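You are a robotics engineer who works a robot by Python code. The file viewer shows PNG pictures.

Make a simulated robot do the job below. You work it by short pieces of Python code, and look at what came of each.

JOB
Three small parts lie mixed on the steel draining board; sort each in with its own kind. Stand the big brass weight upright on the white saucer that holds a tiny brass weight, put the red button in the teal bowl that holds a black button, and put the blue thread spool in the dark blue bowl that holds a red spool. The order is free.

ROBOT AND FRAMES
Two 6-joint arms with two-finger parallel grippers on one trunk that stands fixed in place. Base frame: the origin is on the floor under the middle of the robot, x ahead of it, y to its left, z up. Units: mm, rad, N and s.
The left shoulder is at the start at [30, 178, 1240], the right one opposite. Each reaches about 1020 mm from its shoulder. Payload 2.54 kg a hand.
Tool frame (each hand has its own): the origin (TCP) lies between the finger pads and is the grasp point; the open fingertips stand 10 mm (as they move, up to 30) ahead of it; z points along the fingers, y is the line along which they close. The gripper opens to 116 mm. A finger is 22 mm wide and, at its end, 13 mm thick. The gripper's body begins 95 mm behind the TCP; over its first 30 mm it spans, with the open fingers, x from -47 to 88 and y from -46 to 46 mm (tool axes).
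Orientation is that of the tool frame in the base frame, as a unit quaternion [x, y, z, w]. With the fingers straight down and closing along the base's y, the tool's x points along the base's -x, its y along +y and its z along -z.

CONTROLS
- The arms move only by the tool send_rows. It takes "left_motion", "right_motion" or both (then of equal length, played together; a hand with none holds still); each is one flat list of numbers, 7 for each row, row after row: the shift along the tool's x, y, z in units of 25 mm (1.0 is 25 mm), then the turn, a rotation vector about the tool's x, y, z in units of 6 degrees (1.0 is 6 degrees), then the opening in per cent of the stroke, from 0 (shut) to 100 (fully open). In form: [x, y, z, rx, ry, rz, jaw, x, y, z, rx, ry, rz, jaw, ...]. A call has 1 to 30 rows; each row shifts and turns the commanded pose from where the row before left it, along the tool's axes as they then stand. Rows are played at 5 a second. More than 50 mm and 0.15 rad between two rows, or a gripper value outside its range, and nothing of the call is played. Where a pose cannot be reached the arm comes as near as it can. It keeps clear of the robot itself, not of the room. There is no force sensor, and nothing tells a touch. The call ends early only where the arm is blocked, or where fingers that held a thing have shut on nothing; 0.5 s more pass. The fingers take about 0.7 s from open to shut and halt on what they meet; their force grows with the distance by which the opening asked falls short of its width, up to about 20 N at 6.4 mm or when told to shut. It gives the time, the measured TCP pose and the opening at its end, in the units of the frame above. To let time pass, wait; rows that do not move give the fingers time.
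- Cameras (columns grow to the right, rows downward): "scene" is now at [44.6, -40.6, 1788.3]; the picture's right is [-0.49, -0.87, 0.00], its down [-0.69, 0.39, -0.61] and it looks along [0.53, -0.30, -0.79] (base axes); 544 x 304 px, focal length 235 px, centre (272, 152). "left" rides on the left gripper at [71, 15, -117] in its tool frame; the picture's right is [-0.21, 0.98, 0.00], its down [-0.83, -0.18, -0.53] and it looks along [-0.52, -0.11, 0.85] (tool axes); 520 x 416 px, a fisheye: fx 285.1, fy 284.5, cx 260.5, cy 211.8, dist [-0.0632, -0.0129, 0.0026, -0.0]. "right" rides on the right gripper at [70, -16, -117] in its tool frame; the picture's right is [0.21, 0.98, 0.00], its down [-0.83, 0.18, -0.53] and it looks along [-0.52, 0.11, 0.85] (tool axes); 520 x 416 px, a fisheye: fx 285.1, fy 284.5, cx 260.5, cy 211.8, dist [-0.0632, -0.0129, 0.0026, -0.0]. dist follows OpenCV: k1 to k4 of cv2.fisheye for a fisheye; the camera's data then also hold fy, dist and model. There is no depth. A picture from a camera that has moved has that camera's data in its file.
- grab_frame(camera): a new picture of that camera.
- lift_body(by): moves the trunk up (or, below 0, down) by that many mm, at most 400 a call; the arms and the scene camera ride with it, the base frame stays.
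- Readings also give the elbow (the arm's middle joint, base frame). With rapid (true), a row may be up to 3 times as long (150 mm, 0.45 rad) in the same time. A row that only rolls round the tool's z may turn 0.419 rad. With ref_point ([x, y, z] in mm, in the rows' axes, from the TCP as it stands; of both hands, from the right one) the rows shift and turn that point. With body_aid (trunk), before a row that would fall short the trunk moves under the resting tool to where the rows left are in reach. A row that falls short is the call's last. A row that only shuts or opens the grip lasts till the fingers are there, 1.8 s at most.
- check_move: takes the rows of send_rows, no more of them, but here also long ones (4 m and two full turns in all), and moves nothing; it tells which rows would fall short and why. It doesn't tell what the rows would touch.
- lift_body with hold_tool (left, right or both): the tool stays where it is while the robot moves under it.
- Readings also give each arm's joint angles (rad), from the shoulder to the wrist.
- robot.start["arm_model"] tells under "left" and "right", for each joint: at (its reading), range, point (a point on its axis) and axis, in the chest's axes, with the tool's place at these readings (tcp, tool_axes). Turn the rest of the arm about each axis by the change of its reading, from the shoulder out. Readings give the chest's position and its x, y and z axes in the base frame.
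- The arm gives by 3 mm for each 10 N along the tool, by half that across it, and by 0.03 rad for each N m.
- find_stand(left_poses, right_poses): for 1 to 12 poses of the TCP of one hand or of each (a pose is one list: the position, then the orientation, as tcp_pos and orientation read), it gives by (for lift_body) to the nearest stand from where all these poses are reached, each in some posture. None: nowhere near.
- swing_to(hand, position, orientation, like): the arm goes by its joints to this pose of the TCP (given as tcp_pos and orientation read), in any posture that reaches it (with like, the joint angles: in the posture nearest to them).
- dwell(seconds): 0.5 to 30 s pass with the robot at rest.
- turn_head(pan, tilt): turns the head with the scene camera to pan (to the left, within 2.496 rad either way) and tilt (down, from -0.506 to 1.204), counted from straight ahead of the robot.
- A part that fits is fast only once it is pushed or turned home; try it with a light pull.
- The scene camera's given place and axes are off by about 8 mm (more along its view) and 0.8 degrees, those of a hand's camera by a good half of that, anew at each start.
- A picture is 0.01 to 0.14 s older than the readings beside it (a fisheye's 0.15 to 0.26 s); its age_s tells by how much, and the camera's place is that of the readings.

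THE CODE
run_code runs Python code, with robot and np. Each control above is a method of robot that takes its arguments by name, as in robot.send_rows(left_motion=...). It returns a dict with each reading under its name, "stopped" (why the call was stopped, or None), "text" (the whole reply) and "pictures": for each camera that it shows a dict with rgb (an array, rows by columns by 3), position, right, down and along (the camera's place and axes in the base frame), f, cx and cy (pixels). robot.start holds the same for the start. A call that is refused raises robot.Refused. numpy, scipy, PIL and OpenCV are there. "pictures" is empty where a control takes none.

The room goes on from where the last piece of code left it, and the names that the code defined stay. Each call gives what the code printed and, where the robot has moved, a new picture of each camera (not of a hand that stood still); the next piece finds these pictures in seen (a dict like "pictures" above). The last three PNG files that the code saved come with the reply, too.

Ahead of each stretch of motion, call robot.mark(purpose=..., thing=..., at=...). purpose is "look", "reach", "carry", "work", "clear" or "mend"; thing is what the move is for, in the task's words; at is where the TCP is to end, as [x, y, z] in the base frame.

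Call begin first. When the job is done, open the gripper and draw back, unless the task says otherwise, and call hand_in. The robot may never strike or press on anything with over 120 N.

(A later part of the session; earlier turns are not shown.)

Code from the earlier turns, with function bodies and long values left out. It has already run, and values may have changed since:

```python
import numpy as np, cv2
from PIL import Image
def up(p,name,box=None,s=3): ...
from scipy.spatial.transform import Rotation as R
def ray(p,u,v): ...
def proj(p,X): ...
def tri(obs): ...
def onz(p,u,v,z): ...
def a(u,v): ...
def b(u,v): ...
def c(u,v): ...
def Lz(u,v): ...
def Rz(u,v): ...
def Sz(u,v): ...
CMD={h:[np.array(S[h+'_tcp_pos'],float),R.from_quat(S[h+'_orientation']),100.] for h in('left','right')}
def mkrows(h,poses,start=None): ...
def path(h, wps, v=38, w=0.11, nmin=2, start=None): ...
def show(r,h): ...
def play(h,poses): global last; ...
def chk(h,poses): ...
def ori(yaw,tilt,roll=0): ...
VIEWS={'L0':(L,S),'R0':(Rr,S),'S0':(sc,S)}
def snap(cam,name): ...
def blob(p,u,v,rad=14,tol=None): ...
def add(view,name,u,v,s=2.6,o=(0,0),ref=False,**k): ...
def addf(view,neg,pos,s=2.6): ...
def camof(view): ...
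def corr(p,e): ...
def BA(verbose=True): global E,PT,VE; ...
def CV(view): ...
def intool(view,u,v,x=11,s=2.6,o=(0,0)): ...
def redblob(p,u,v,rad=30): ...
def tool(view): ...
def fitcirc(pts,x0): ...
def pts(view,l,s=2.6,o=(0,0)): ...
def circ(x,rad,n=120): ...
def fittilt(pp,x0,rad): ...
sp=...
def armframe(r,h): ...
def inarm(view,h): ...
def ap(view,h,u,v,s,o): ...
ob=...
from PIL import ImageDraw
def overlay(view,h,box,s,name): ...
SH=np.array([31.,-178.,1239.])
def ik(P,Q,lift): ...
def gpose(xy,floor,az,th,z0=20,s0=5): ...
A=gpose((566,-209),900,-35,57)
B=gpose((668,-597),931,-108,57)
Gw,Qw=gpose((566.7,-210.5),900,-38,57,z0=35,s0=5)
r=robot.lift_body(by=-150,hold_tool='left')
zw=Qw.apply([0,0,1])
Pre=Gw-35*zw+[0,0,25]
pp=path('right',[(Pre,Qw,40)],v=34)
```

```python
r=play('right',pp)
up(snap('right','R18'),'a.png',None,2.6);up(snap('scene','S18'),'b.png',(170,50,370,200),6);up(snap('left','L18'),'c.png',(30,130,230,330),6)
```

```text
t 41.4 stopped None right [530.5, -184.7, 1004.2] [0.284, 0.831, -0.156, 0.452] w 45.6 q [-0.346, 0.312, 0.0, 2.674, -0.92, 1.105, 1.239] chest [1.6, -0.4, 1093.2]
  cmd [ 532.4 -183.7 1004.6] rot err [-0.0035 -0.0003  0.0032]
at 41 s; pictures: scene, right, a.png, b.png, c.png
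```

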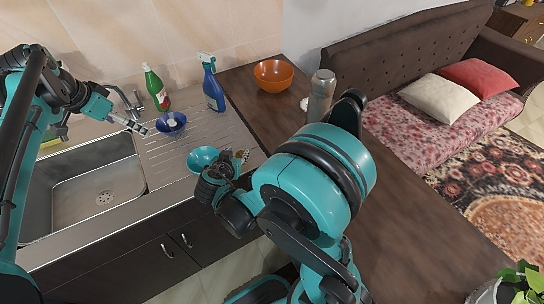

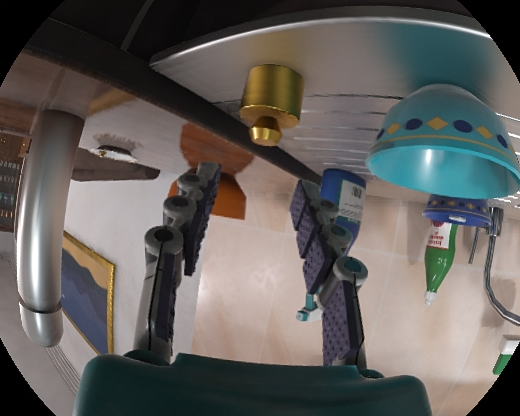

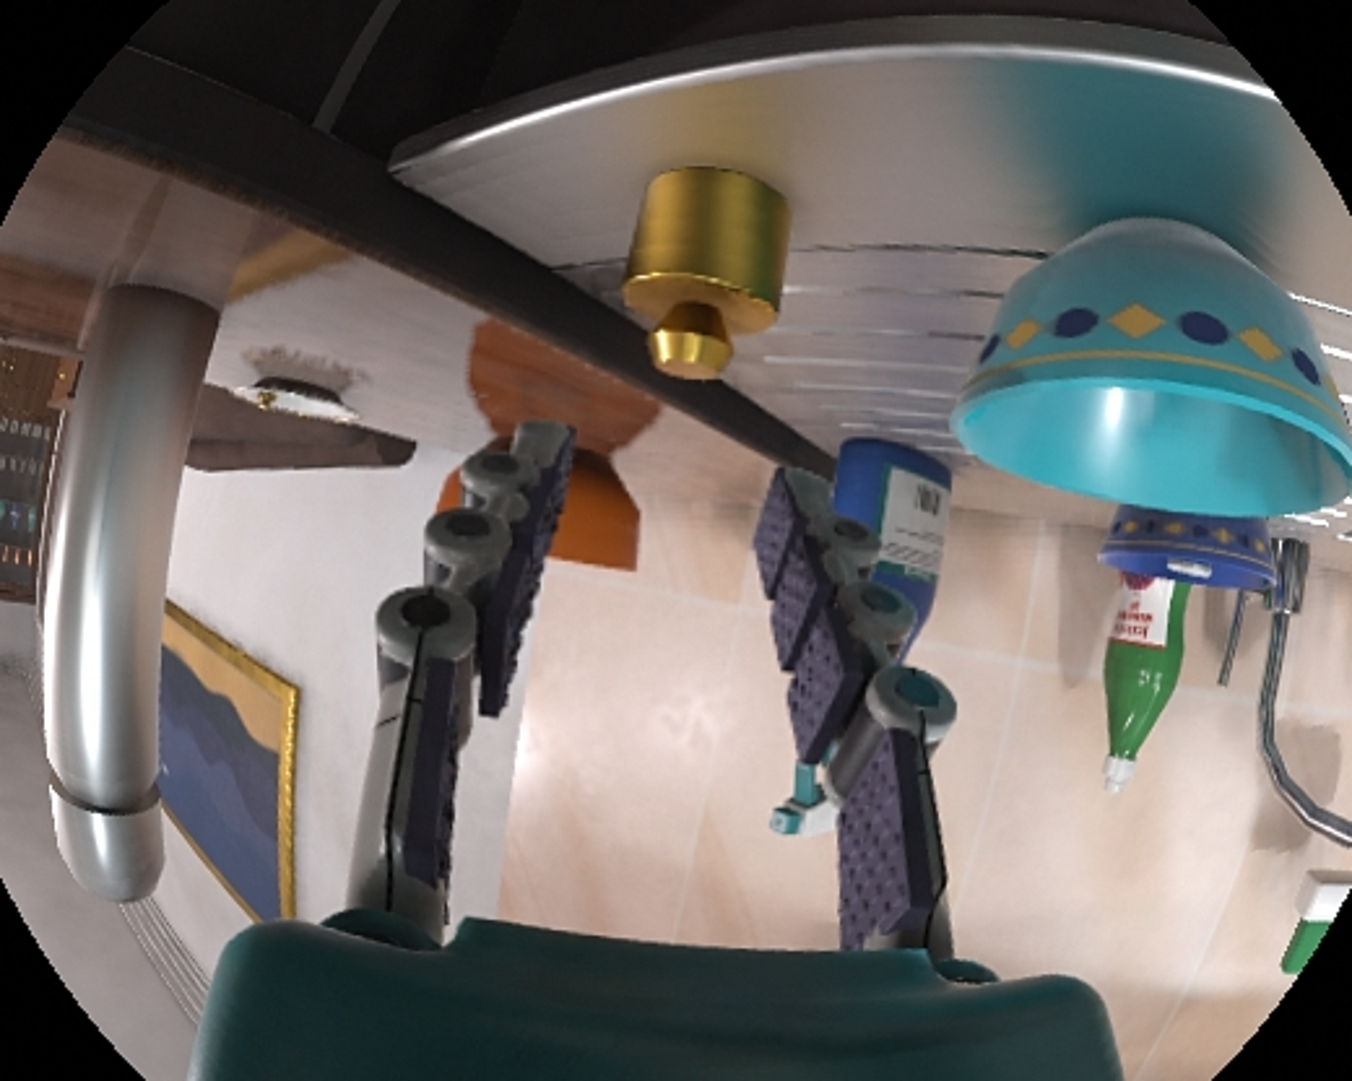

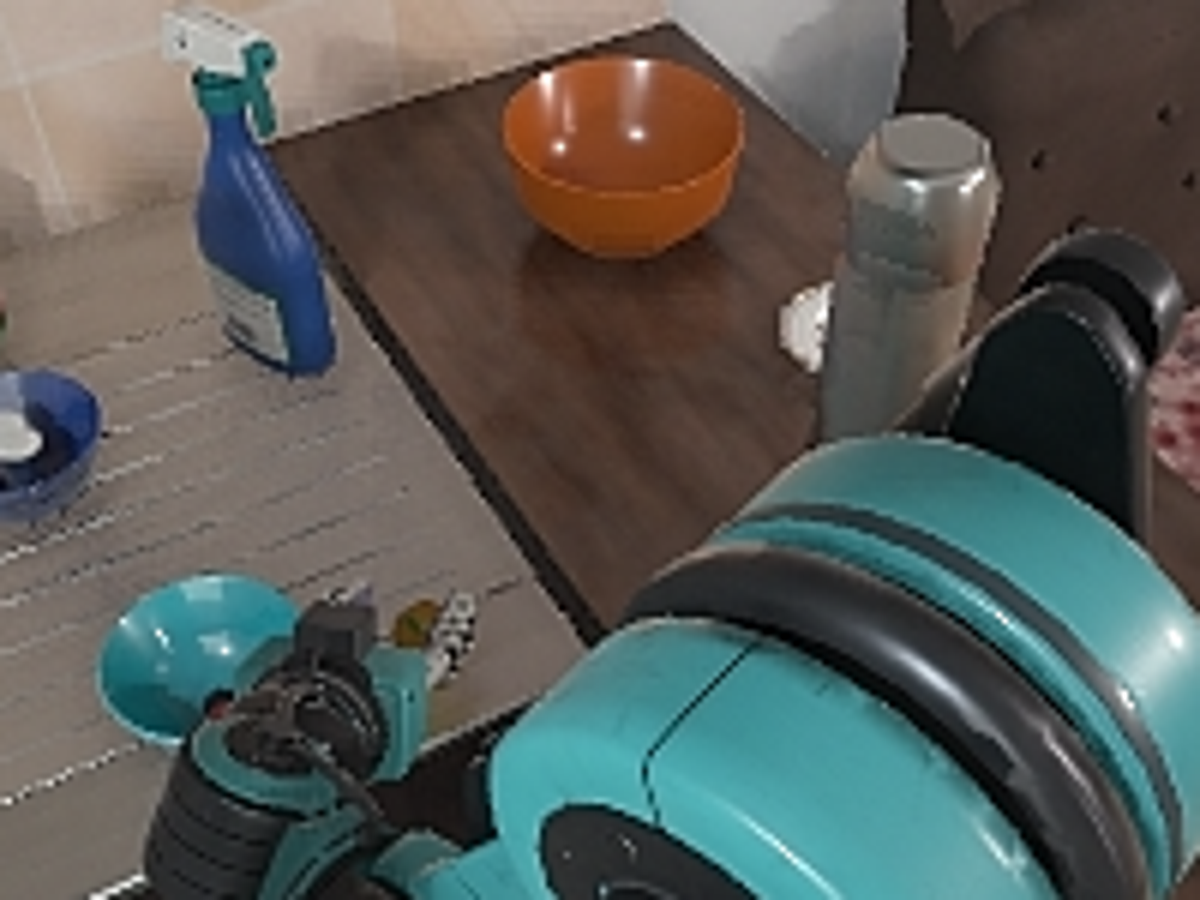

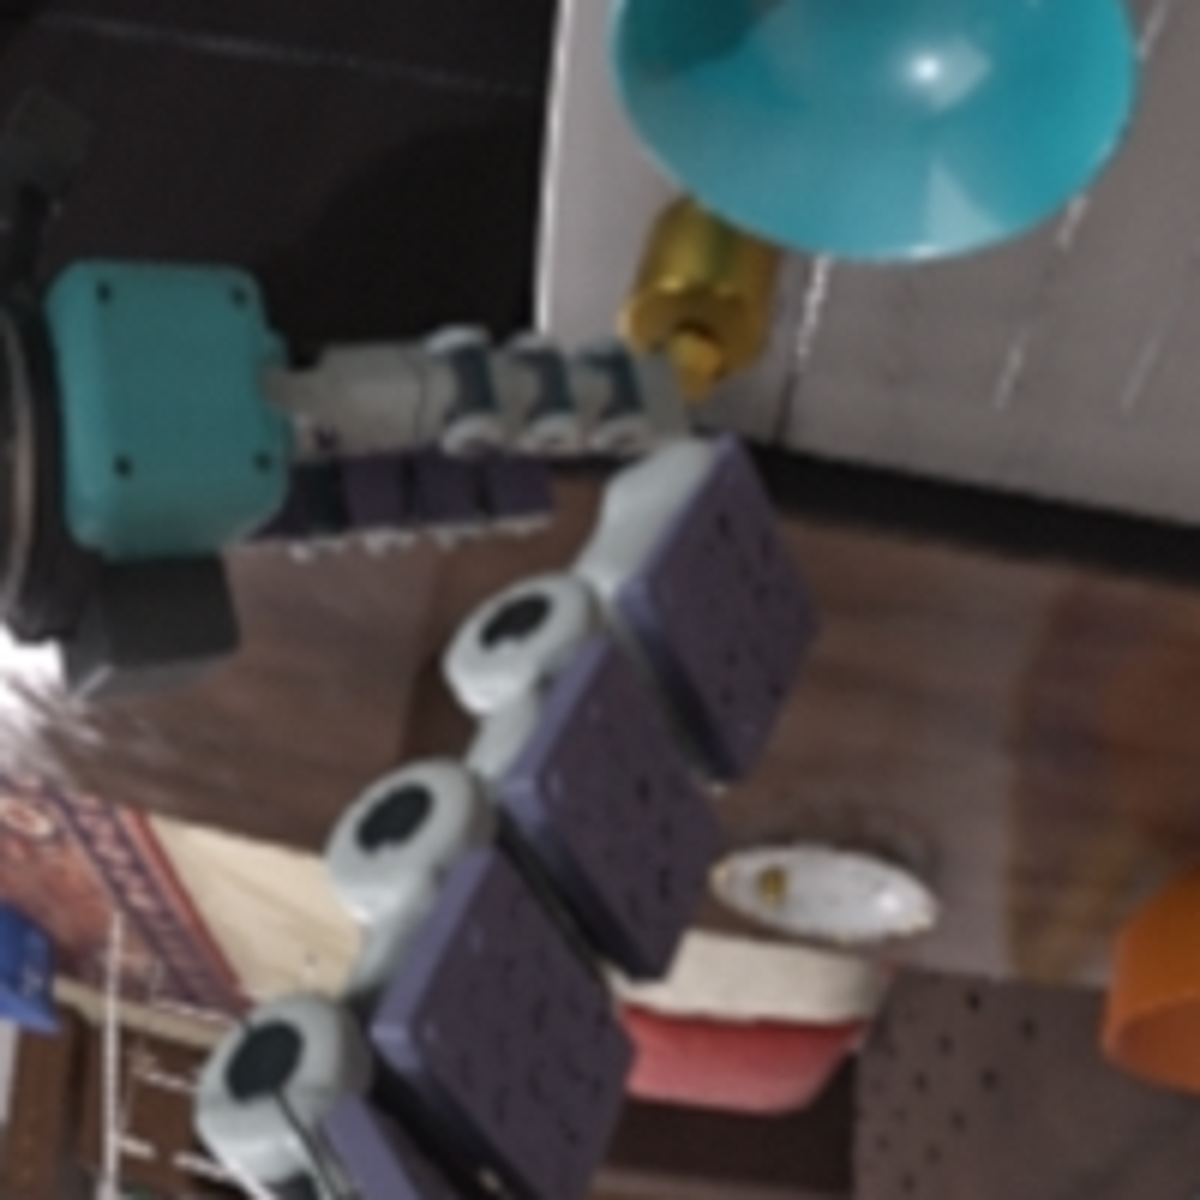

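```python
add('R17','knob',607,655,s=2.2);add('R17','corner',453,474,s=2.2);add('R17','edge',437,597,s=2.2)
add('R18','knob',689,372);add('R18','corner',389,174);add('R18','edge',550,269);add('R18','tiny',265,401);add('L18','tiny',772,886,s=6,o=(30,130));add('L18','edge',778,445,s=6,o=(30,130))
add('R18','nozzle',781,821);add('L16','nozzle',762,863);add('S18','nozzle',264,57,s=6,o=(170,50))
addf('R18',[(497,464),(464,523),(426,608)],[(848,533),(878,600),(917,689)])
BA()
print('ridge',fitcirc(pts('R18',[(647,347),(734,351),(690,332)])+pts('R17',[(585,646),(630,648),(607,630)],2.2),[566,-210,946,10]))
print('body top',fitcirc(pts('R18',[(622,297),(779,320),(690,273),(750,334)])+pts('R17',[(564,625),(650,627),(607,598)],2.2),[566,-210,931,21]))
print('base',fitcirc(pts('R18',[(700,166),(660,176),(760,180),(792,210)])+pts('R17',[(603,556),(573,570),(637,568)],2.2),[566,-210,900,21]))
print(intool('R18',577,429),intool('R18',779,468),intool('R18',753,541,-11))
sp2=sp+pts('L18',[(710,878),(938,912),(820,843),(850,940)],6,(30,130))+pts('R18',[(231,390),(362,419)])+pts('R17',[(108,630),(95,646),(70,640)],2.2)+pts('S18',[(778,330),(800,291),(810,371)],6,(170,50))
print('saucer',fitcirc(sp2,[655,-600,940,55]))
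print('flask top',tri(pts('R18',[(117,895)])+pts('S18',[(933,143)],6,(170,50))))
up(VIEWS['R18'][0],'a.png',(75,115,155,180),14);up(VIEWS['R18'][0],'b.png',(190,50,340,220),7)
```

```text
no refine finger R18 -1 0
no refine finger R18 -1 1
no refine finger R18 -1 2
no refine finger R18 1 0
no refine finger R18 1 2
left [  0.4  -1.5   0.6 -10.1  -1.3  -3.6] [0.4 1.2 1.1 2.  1.9 1.1]
right [  1.7  -2.1 -11.9   0.2   8.3   3.8] [0.4 1.5 1.6 3.1 2.1 1.3]
scene [ 2.4 -2.5  5.5  4.6  9.6  0.2] [5.  5.  4.5 4.8 5.1 4.1]
black [597.5 -81.8 904.2] [1.  0.9 1.8]
button [572.8  95.1 903.8] [1.3 0.5 2.4]
corner [ 512.2 -303.   897.3] [1.  0.9 1.6]
drain [781.7 330.8 746.6] [ 9.8  7.7 12.1]
edge [ 600.4 -304.1  898.1] [0.9 0.9 1.7]
h1 [571.5  92.7 910.4] [2.3 0.8 5.4]
h2 [571.   98.4 909.6] [2.3 0.7 5.6]
knob [ 566.8 -210.9  952.9] [0.9 0.7 1.4]
nozzle [ 849.  -257.7 1158.1] [1.9 1.8 1.8]
rspool [852.  -30.2 954.5] [1.5 0.6 1.8]
sinkb [953.9 130.7 899.8] [2.5 1.3 2.4]
sinkf [600.5 130.7 898.7] [1.2 1.2 2. ]
spool [ 755.2 -186.9  948.3] [1.2 0.8 1.7]
spool2 [ 768.2 -159.8  948.8] [1.3 1.1 2.3]
tiny [ 631.1 -601.3  941.3] [1.3 4.  2.2]
[11.7 11.5 11.6] {'L0': ([[71.8, -15.8], [72.7, -40.0], [73.0, -64.7]], 116.1), 'L1': ([[37.9, 3.7], [38.6, -20.5], [39.1, -45.3]], 49.2), 'L2': ([[33.7, 4.1], [34.5, -20.1], [35.0, -44.8]], 40.8), 'R0': ([[71.9, -16.5], [72.8, -40.7], [73.2, -65.4]], 115.9), 'R18': ([[36.5, 4.0], [37.6, -20.1], [37.8, -44.7]], 45.6)}
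big res [(('L1', 'knob'), array([-1.4,  1.8])), (('R0', 'sinkb'), array([-1.9,  0.3])), (('L7', 'rspool'), array([1.1, 0.4])), (('L5', 'edge'), array([-1. , -0.3])), (('L5', 'corner'), array([-0.2, -1.3])), (('L16', 'tiny'), array([1. , 0.1])), (('L16', 'sinkb'), array([-1. , -0.4])), (('R18', 'knob'), array([-1.5, -0.4])), (('L18', 'edge'), array([ 0. , -1.3]))] rms 0.47068948712901415
ridge (array([ 566.5, -211. ,  946. ,   12.4]), array([-0.8, -0.4, -0.4,  0.5,  0.6,  0.5]))
body top (array([ 567.4, -210.7,  932.9,   22.6]), array([ 0.2,  0.2, -0.1, -0.2, -0.2, -0.2,  0. ]))
base (array([ 567.2, -210.3,  898.7,   21.3]), array([-0.2,  0.2,  0.2, -0. , -0.1, -0. , -0. ]))
[ 11.  -23.4  28.9] [11.  24.3 29.3] [-11.   24.2  31.5]
saucer (array([ 659.4, -604.8,  938.8,   57.3]), array([ 1.2, -1.5,  0.6,  0.1,  0.2,  0.8, -0.2, -0.6,  1.2,  1.1, -1.8,
       -0.8, -2. , -0.1, -0.2, -0.4, -0.9,  0.3,  0.9,  0.7,  0.4, -1.2,
        0.1, -0.2, -0.1]))
flask top (array([ 490.1, -474.5, 1240.3]), [2.3, 2.3])
at 41 s; pictures: a.png, b.png
```

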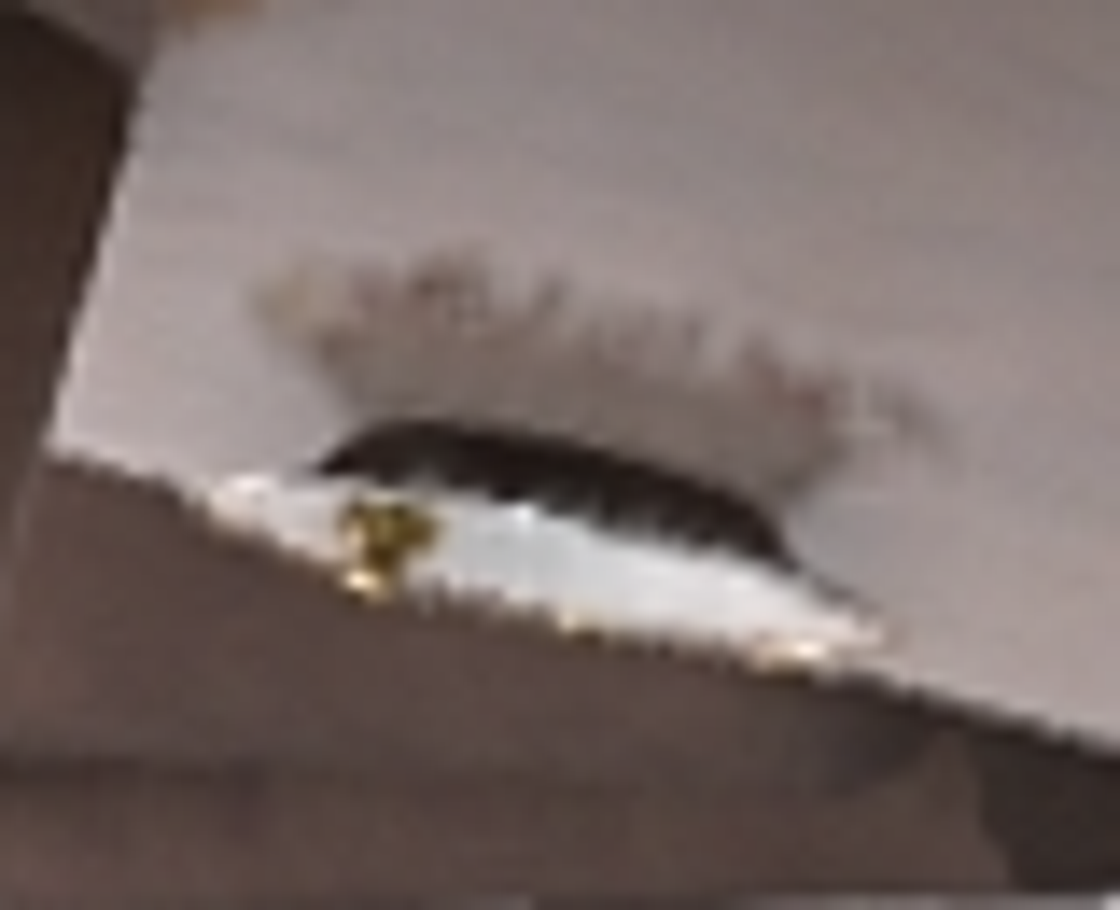

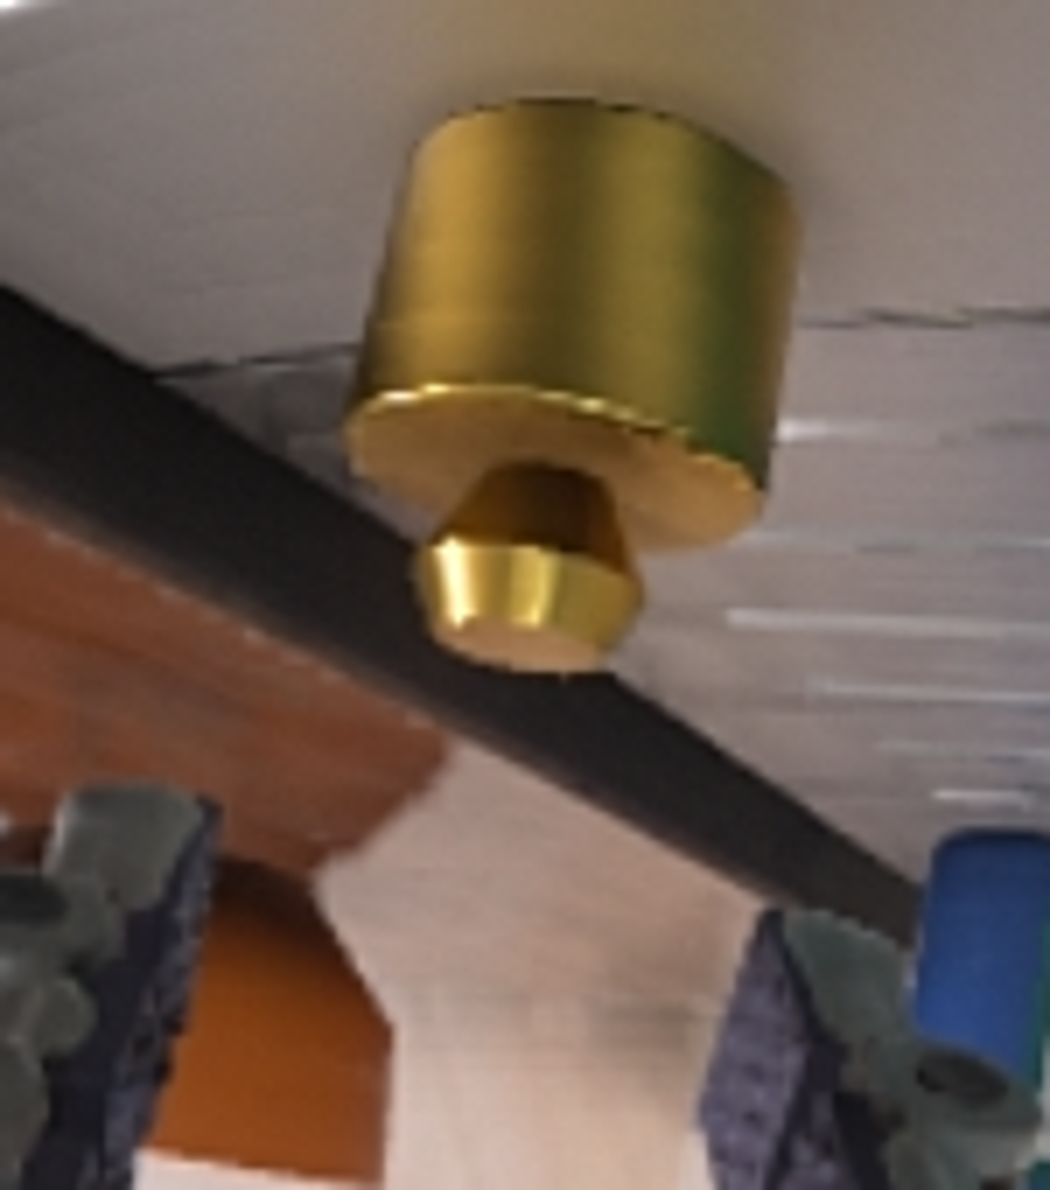

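```python
Gw,Qw=gpose((567.3,-210.5),900,-38,57,z0=35,s0=3)
robot.mark(purpose='reach',thing='big brass weight',at=Gw.tolist())
r=play('right',path('right',[(Gw,Qw,34)],v=18))
up(snap('right','R19'),'a.png',(160,70,360,270),6);up(snap('left','L19'),'b.png',(90,130,190,230),10);print(tool('R19')[0])
```

```text
t 42.8 stopped None right [551.1, -200.9, 960.0] [0.284, 0.831, -0.156, 0.453] w 39.5 q [-0.283, 0.494, 0.0, 2.82, -0.901, 1.052, 1.197] chest [1.8, -0.4, 1093.2]
  cmd [ 554.6 -200.5  960.6] rot err [-0.004  -0.002   0.0035]
[ 552.55061442 -201.13480057  961.12933204]
at 43 s; pictures: scene, right, a.png, b.png
```

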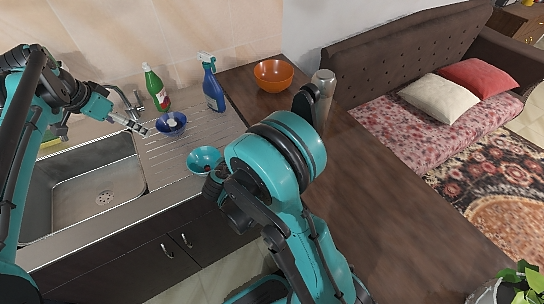

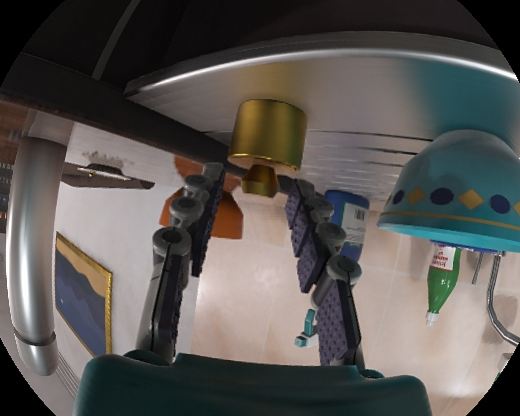

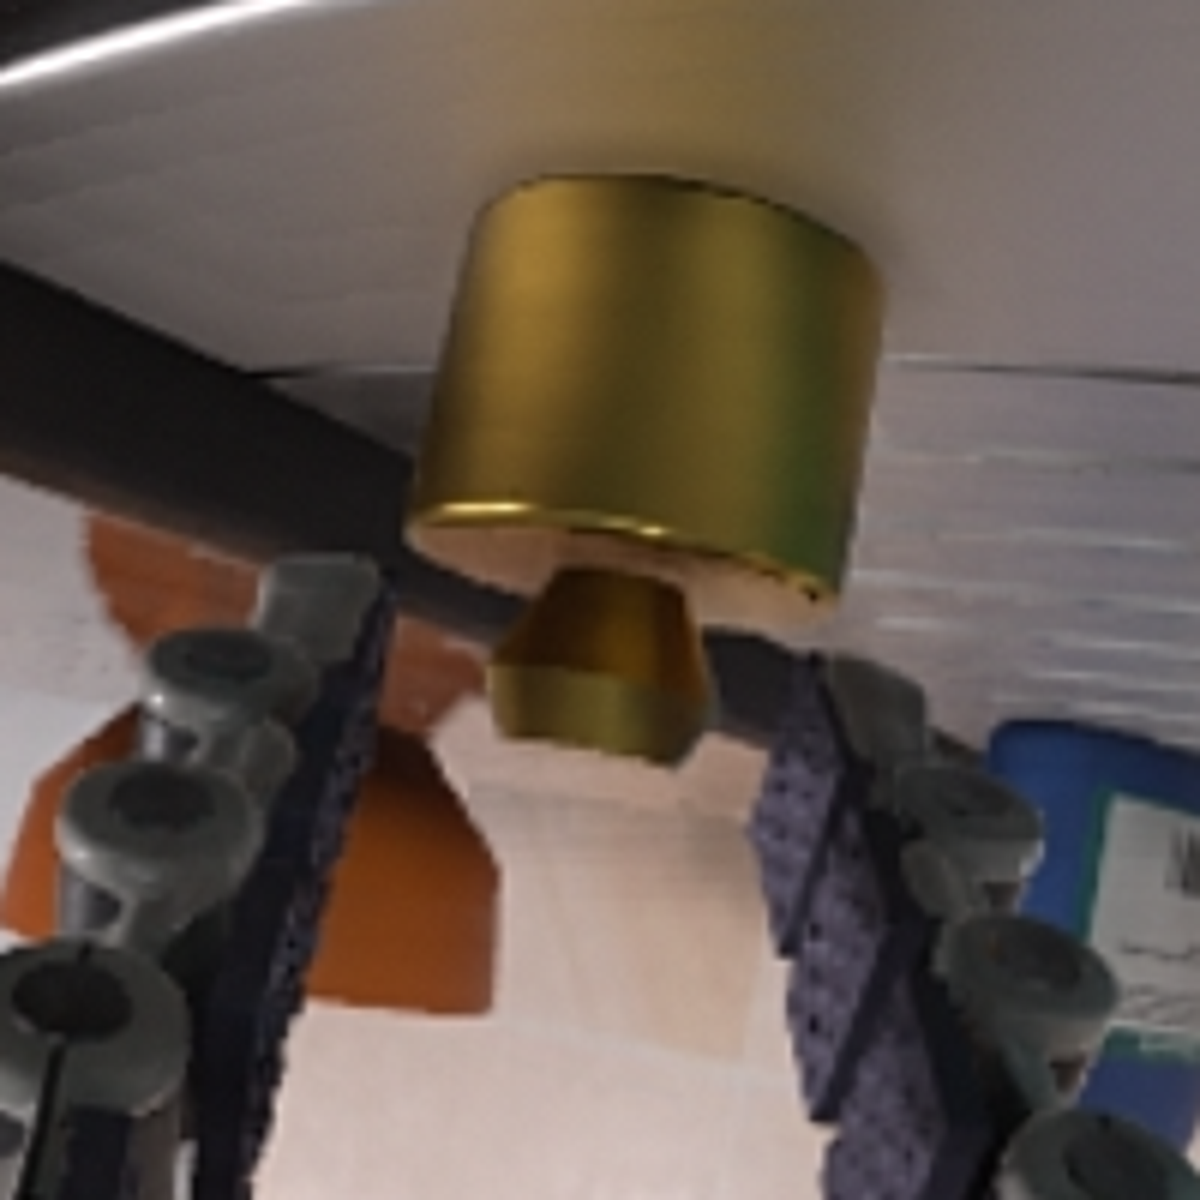

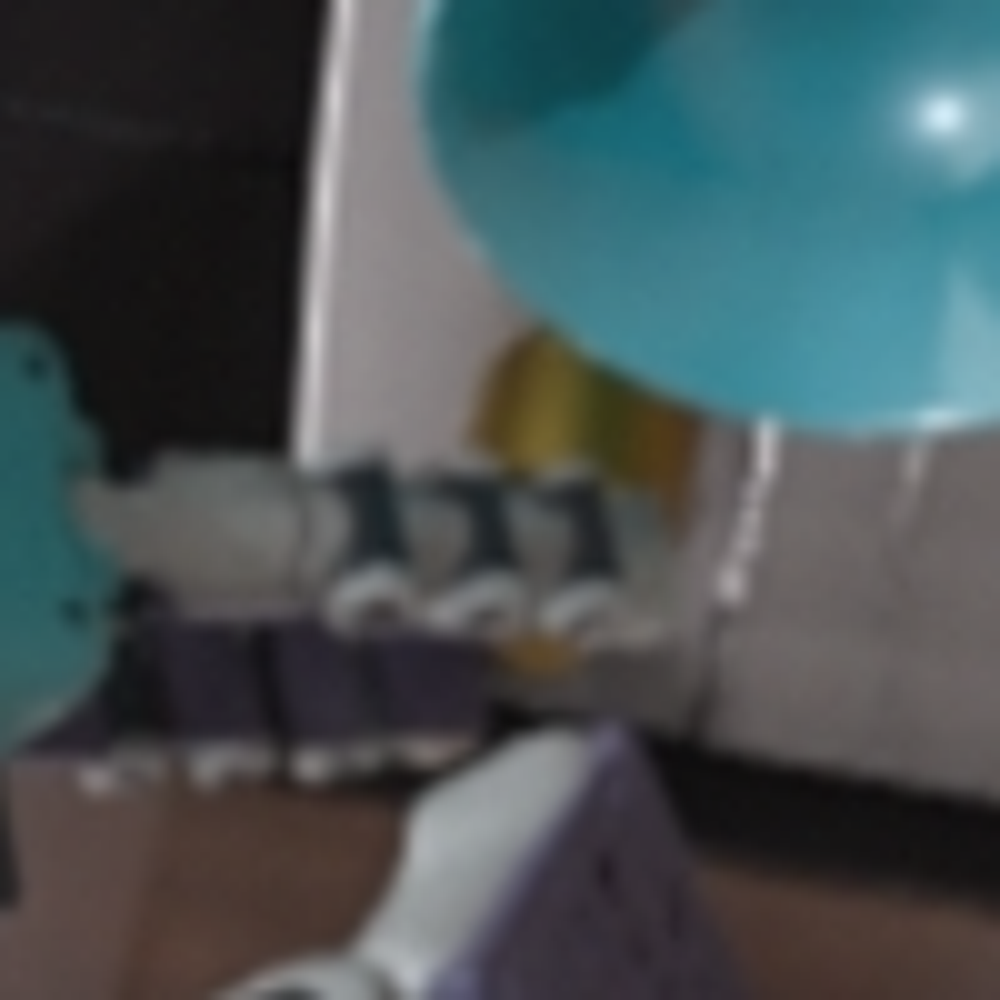

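```python
fw=np.array([np.cos(np.radians(-38)),np.sin(np.radians(-38)),0])
G2=Gw+3*fw+[0,0,-1]
r=play('right',[(G2,Qw,32),(G2,Qw,25),(G2,Qw,16),(G2,Qw,0)])
up(snap('right','R20'),'a.png',(160,70,360,270),6);print(tool('R20')[0])
def wp(x,y,zb,az): 
    f=np.array([np.cos(np.radians(az)),np.sin(np.radians(az)),0]);return (np.array([x+2,y+.5,zb+59.6])-15*f,ori(az,57),0)
pp=path('right',[wp(567,-215,940,-39),wp(590,-275,975,-52),wp(650,-400,978,-78),wp(682,-525,975,-100)],v=26,w=.09)
print(len(pp))
body=np.array([[x,y,z] for x in(-47,20,88) for y in(-50,0,50) for z in(-95,-125,-160)]+[[x,y,z] for x in(-12,12) for y in(-42,42) for z in(-70,-45,-20,5,30)])
for P,Q,_ in pp:
    k=ik(P,Q,-150);X=P+Q.apply(body)
    fd=np.linalg.norm(X[:,:2]-[492,-476],axis=1).min()-37
    td=np.maximum(np.linalg.norm(X[:,:2]-[600,-82],axis=1)-63,X[:,2]-957).min()
    print(P.round(),k['W'],k['flask'],round(fd),round(td),round(X[:,2].min()))
chk('right',pp+[wp(668,-603,931,-104)])
```

```text
t 44.1 stopped None right [554.0, -203.2, 959.9] [0.284, 0.83, -0.156, 0.454] w 24.4 q [-0.276, 0.497, 0.0, 2.817, -0.897, 1.045, 1.192] chest [1.3, 0.1, 1093.7]
  cmd [ 556.9 -202.4  959.6] rot err [-0.0049 -0.0045  0.0033]
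[ 554.19372953 -202.57324926  961.69188858]
17
[ 557. -203.  969.] [ 395.  -75. 1103.] 300 193 18 943
[ 557. -204.  987.] [ 397.  -75. 1121.] 300 192 26 961
[ 558. -208. 1007.] [ 403.  -74. 1140.] 300 187 37 980
[ 567. -228. 1023.] [ 423.  -81. 1156.] 288 170 44 996
[ 578. -253. 1033.] [ 447.  -96. 1167.] 270 150 54 1007
[ 589. -275. 1035.] [ 471. -107. 1169.] 255 134 56 1009
[ 601. -297. 1036.] [ 497. -120. 1170.] 241 121 57 1010
[ 615. -319. 1037.] [ 526. -134. 1170.] 226 111 58 1010
[ 628. -342. 1037.] [ 555. -150. 1171.] 210 103 63 1011
[ 640. -365. 1038.] [ 583. -167. 1171.] 195 98 75 1011
[ 650. -388. 1038.] [ 609. -186. 1171.] 179 95 94 1011
[ 659. -411. 1037.] [ 633. -208. 1171.] 163 95 94 1011
[ 667. -435. 1037.] [ 657. -230. 1171.] 147 98 111 1011
[ 674. -460. 1036.] [ 680. -254. 1170.] 130 103 134 1010
[ 681. -485. 1036.] [ 701. -280. 1169.] 113 110 159 1009
[ 685. -501. 1035.] [ 715. -298. 1168.] 102 116 177 1009
[ 687. -510. 1035.] [ 722. -307. 1168.] 96 119 186 1008
every row is in reach
at 44 s; pictures: scene, right, a.png
```

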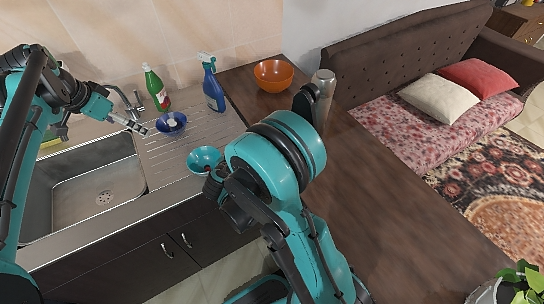

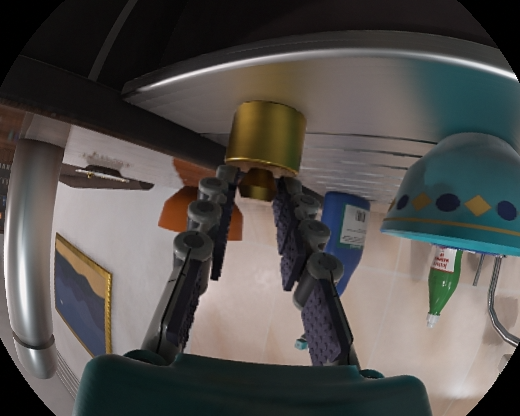

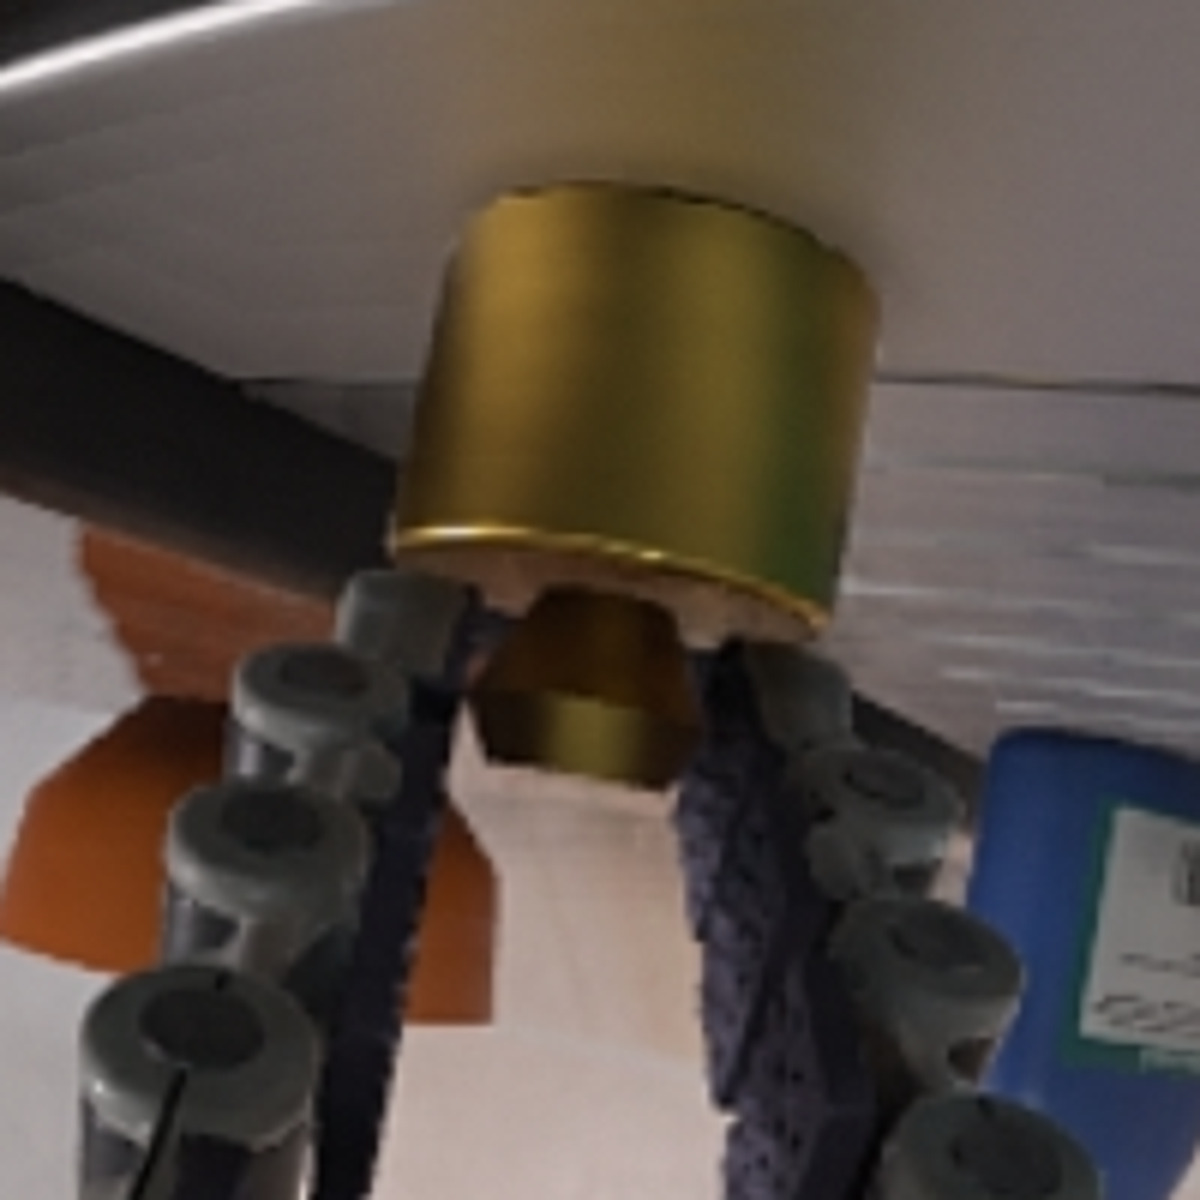

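```python
robot.mark(purpose='carry',thing='big brass weight',at=wp(668,-603,931,-104)[0].tolist())
r=play('right',pp)
up(snap('right','R21'),'a.png',(130,20,400,260),5);up(snap('scene','S21'),'b.png',(190,40,390,190),6);up(snap('left','L21'),'c.png',(110,220,290,400),6);print(tool('R21')[0])
```

```text
t 48.8 stopped None right [686.0, -510.0, 1034.1] [0.674, 0.565, -0.366, 0.304] w 24.4 q [0.185, 0.988, 0.0, 1.936, -0.993, 1.564, 1.566] chest [3.9, -0.1, 1092.4]
  cmd [ 686.6 -509.7 1034.6] rot err [ 0.0037  0.0032 -0.003 ]
[ 687.00094755 -509.52034505 1034.0878274 ]
at 49 s; pictures: scene, right, a.png, b.png, c.png
```

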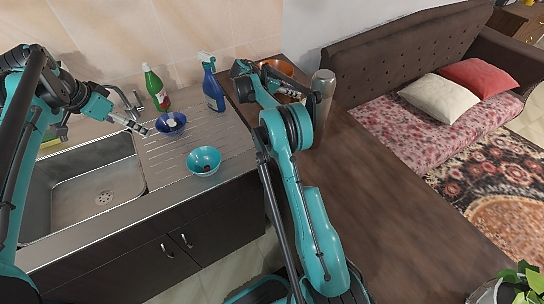

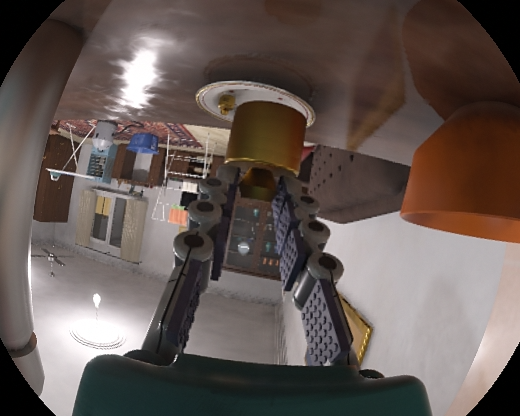

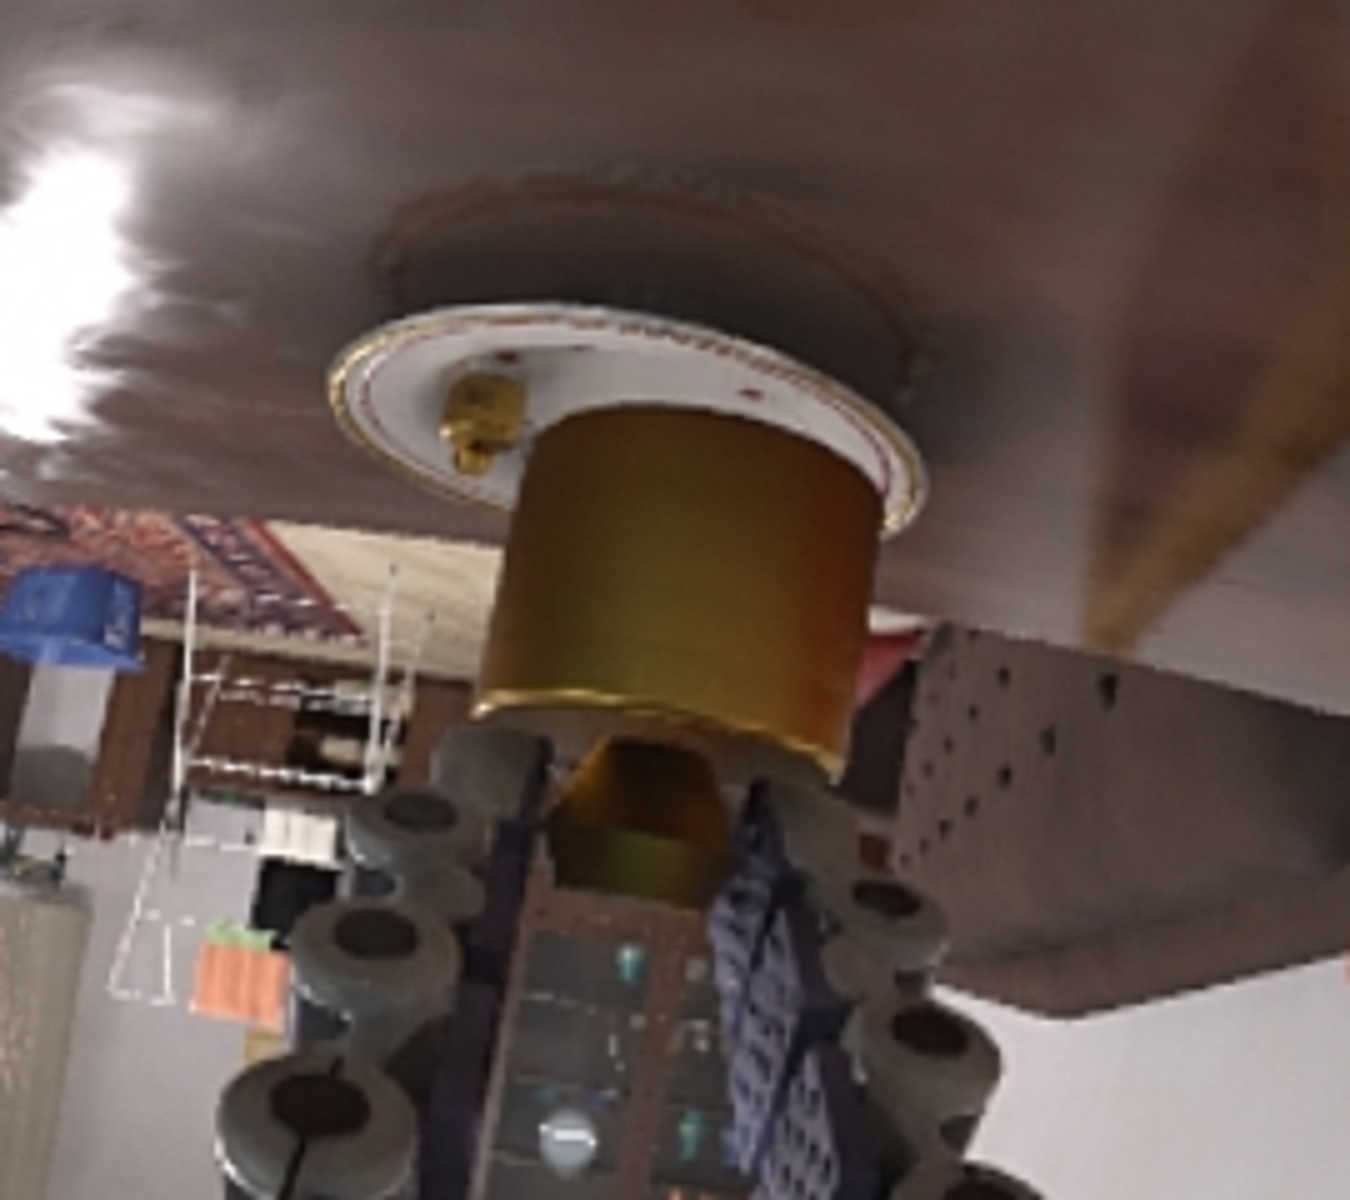

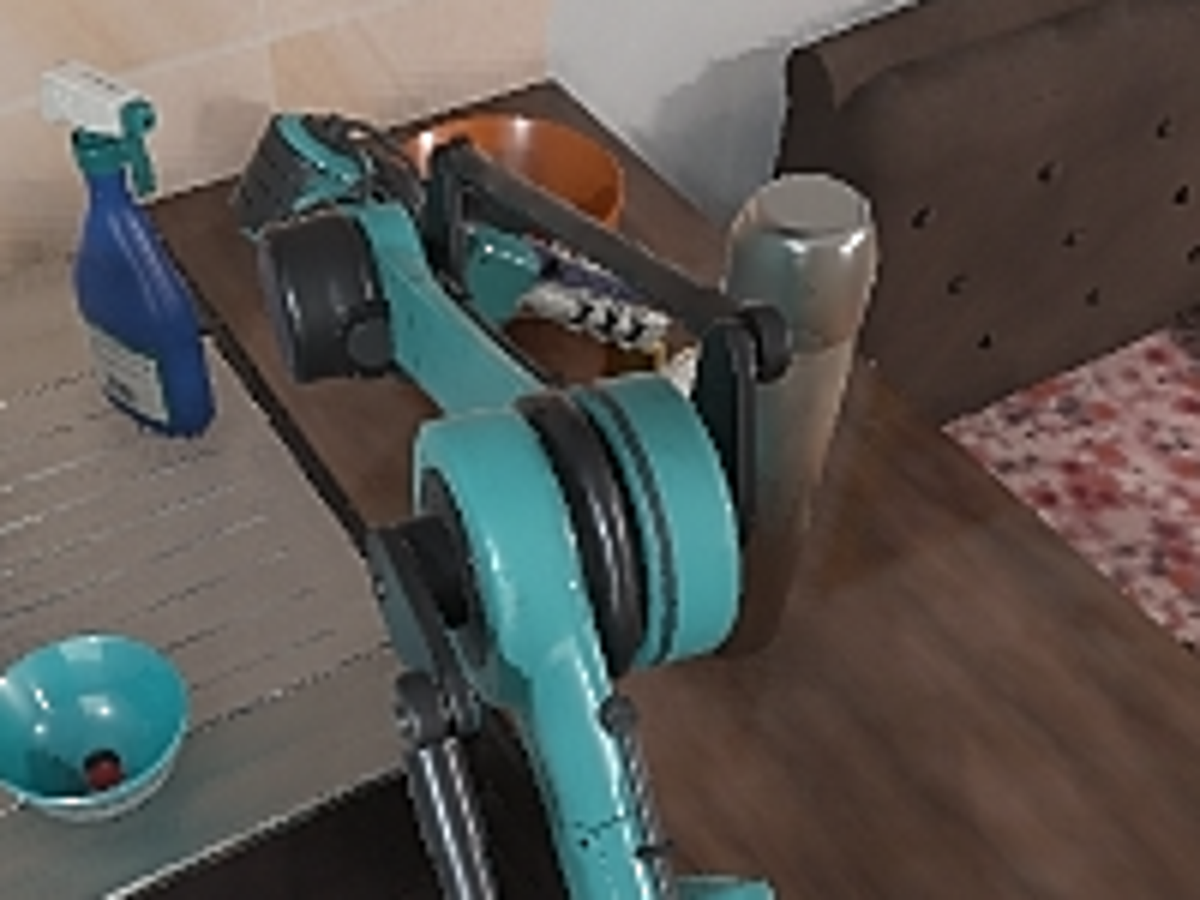

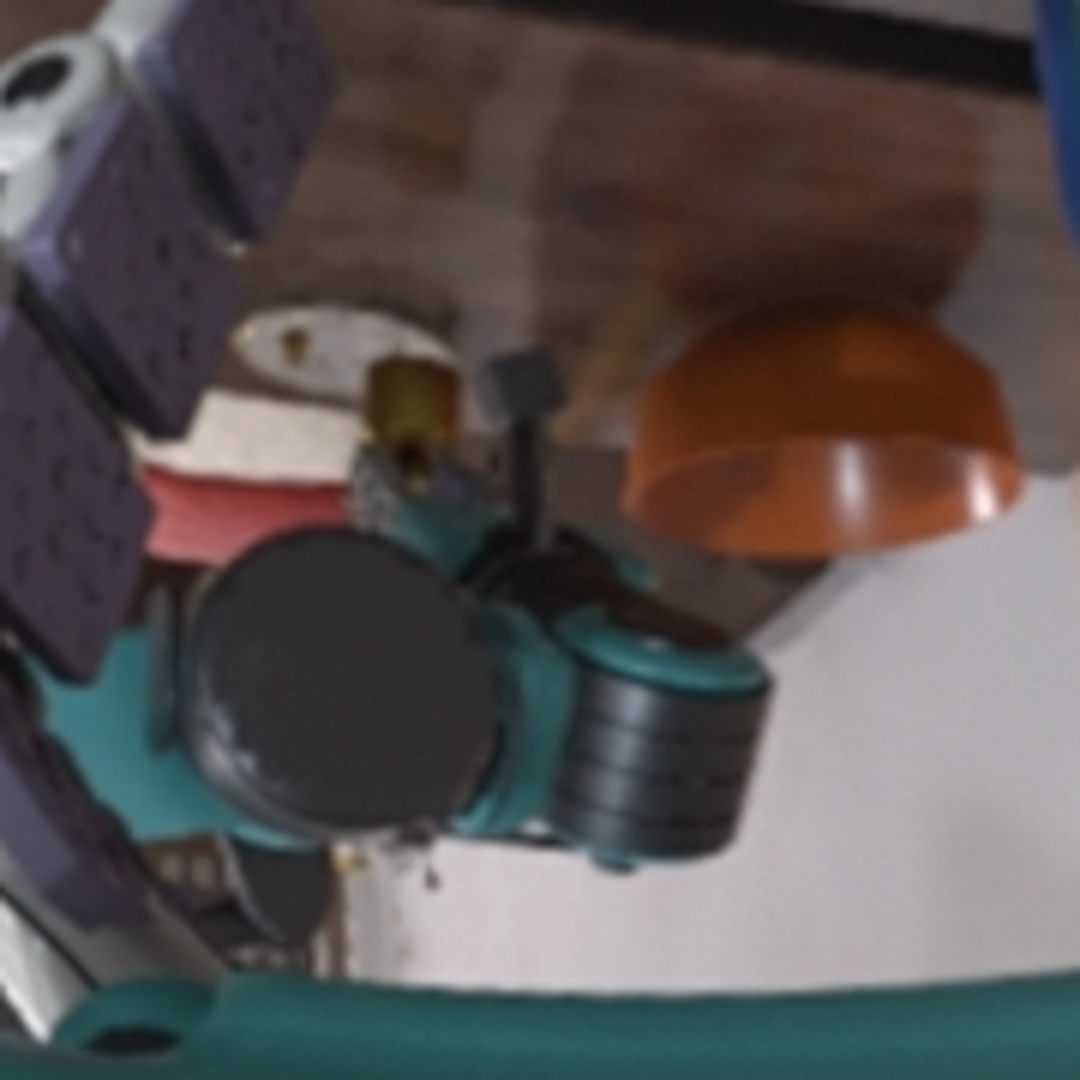

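```python
add('R21','tiny',482,422,s=5,o=(130,20));add('L21','tiny',293,346,s=6,o=(110,220));add('S21','nozzle',140,115,s=6,o=(190,40))
BA(False);print(PT['tiny'])
def allrim():
    return pts('L16',[(477,728),(430,702),(440,743)])+pts('L0',[(175,578),(320,812),(150,630),(343,770),(280,640),(215,750)],7,(0,150))+pts('L7',[(100,695),(80,712)])+pts('L18',[(710,878),(938,912),(820,843),(850,940)],6,(30,130))+pts('R18',[(203,497),(897,640)],14,(75,115))+pts('R17',[(108,630),(95,646),(70,640)],2.2)+pts('S18',[(778,330),(800,291),(810,371)],6,(170,50))+pts('R21',[(324,385),(400,319),(560,302),(720,328),(860,388),(931,485),(890,535),(500,510),(390,465)],5,(130,20))
print('saucer',fitcirc(allrim(),[659,-604,939,57]))
print('tiny knob top',tri(pts('R21',[(470,470)],5,(130,20))+pts('R18',[(365,595)],14,(75,115))))
for z in(927,930,933): print(z,'tiny base near edge',onz(*pts('R21',[(490,373)],5,(130,20))[0],z),'marks',[onz(*q,z) for q in pts('R21',[(508,357),(750,393)],5,(130,20))])
print('elbow crank',tri([ap('S21','right',785,338,6,(190,40)),ap('S18','right',1130,270,6,(170,50)),ap('S7','left',515,612,7,(120,90))]))
for az in(-100,-104,-108):
    P,Q,_=wp(667,-601,931,az);print(az,ik(P,Q,-150))
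P,Q,W=tool('R21');print('held base',[onz(*q,974.5) for q in pts('R21',[(535,440),(670,401),(882,500)],5,(130,20))])
```

```text
[ 633.59773087 -605.3028904   937.35762565]
saucer (array([ 660.8, -606.8,  937.9,   57.1]), array([ 1. , -1.4,  0.4,  0. ,  0. ,  0.5, -0.2, -0.5,  1. ,  1.2, -2.2,
       -0.2, -0. , -1.1, -0.3, -0.1, -0.3,  0.1,  0.7, -0.7, -0.3,  0.2,
       -0.7,  0.1,  0.5,  0.2, -0.3, -0.6,  0.2, -0.4,  0.2, -0.2]))
tiny knob top (array([ 633.2, -608.1,  945.4]), [0.8, 0.8])
927 tiny base near edge [ 633.3 -604.   927. ] marks [array([ 638. , -595.7,  927. ]), array([ 682.6, -597.8,  927. ])]
930 tiny base near edge [ 635.  -597.4  930. ] marks [array([ 639.6, -589.4,  930. ]), array([ 683. , -591.4,  930. ])]
933 tiny base near edge [ 636.7 -590.8  933. ] marks [array([ 641.2, -583. ,  933. ]), array([ 683.4, -585. ,  933. ])]
elbow crank (array([-223.4,  -94.6,  226.8]), [90.3, 132.8, 49.4])
-100 {'W': array([ 707., -383., 1124.]), 'yaw': np.float64(-16.9), 'D': 608, 'q2': np.float64(1.07), 'q4': np.float64(2.0), 'q6': np.float64(1.47), 'flask': 39}
-104 {'W': array([ 722., -387., 1124.]), 'yaw': np.float64(-16.8), 'D': 623, 'q2': np.float64(1.12), 'q4': np.float64(1.94), 'q6': np.float64(1.53), 'flask': 40}
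-108 {'W': array([ 737., -391., 1124.]), 'yaw': np.float64(-16.8), 'D': 638, 'q2': np.float64(1.18), 'q4': np.float64(1.88), 'q6': np.float64(1.59), 'flask': 40}
held base [array([ 663.1, -518.4,  974.5]), array([ 680.1, -501.5,  974.5]), array([ 704.9, -520.4,  974.5])]
at 49 s; pictures: none, as the robot has not moved
```

```python
pp=path('right',[wp(671,-590,965,-103),wp(668.5,-605,948,-104),wp(668,-605,935,-104)],v=20)
chk('right',pp)
robot.mark(purpose='carry',thing='big brass weight',at=wp(668,-605,929,-104)[0].tolist())
r=play('right',pp)
up(snap('right','R22'),'a.png',(150,50,390,220),6);up(snap('scene','S22'),'b.png',(220,40,420,190),6);up(snap('left','L22'),'c.png',(110,220,290,400),6);print(tool('R22')[0])
```

```text
every row is in reach
t 50.9 stopped None right [671.7, -590.9, 994.2] [0.692, 0.542, -0.375, 0.295] w 24.4 q [0.298, 1.105, 0.0, 1.951, -0.993, 1.52, 1.545] chest [4.0, -0.5, 1092.4]
  cmd [ 673.6 -589.9  994.6] rot err [-0.0002 -0.0018  0.0034]
[ 673.47889681 -592.11406129  993.62879582]
at 51 s; pictures: scene, right, a.png, b.png, c.png
```

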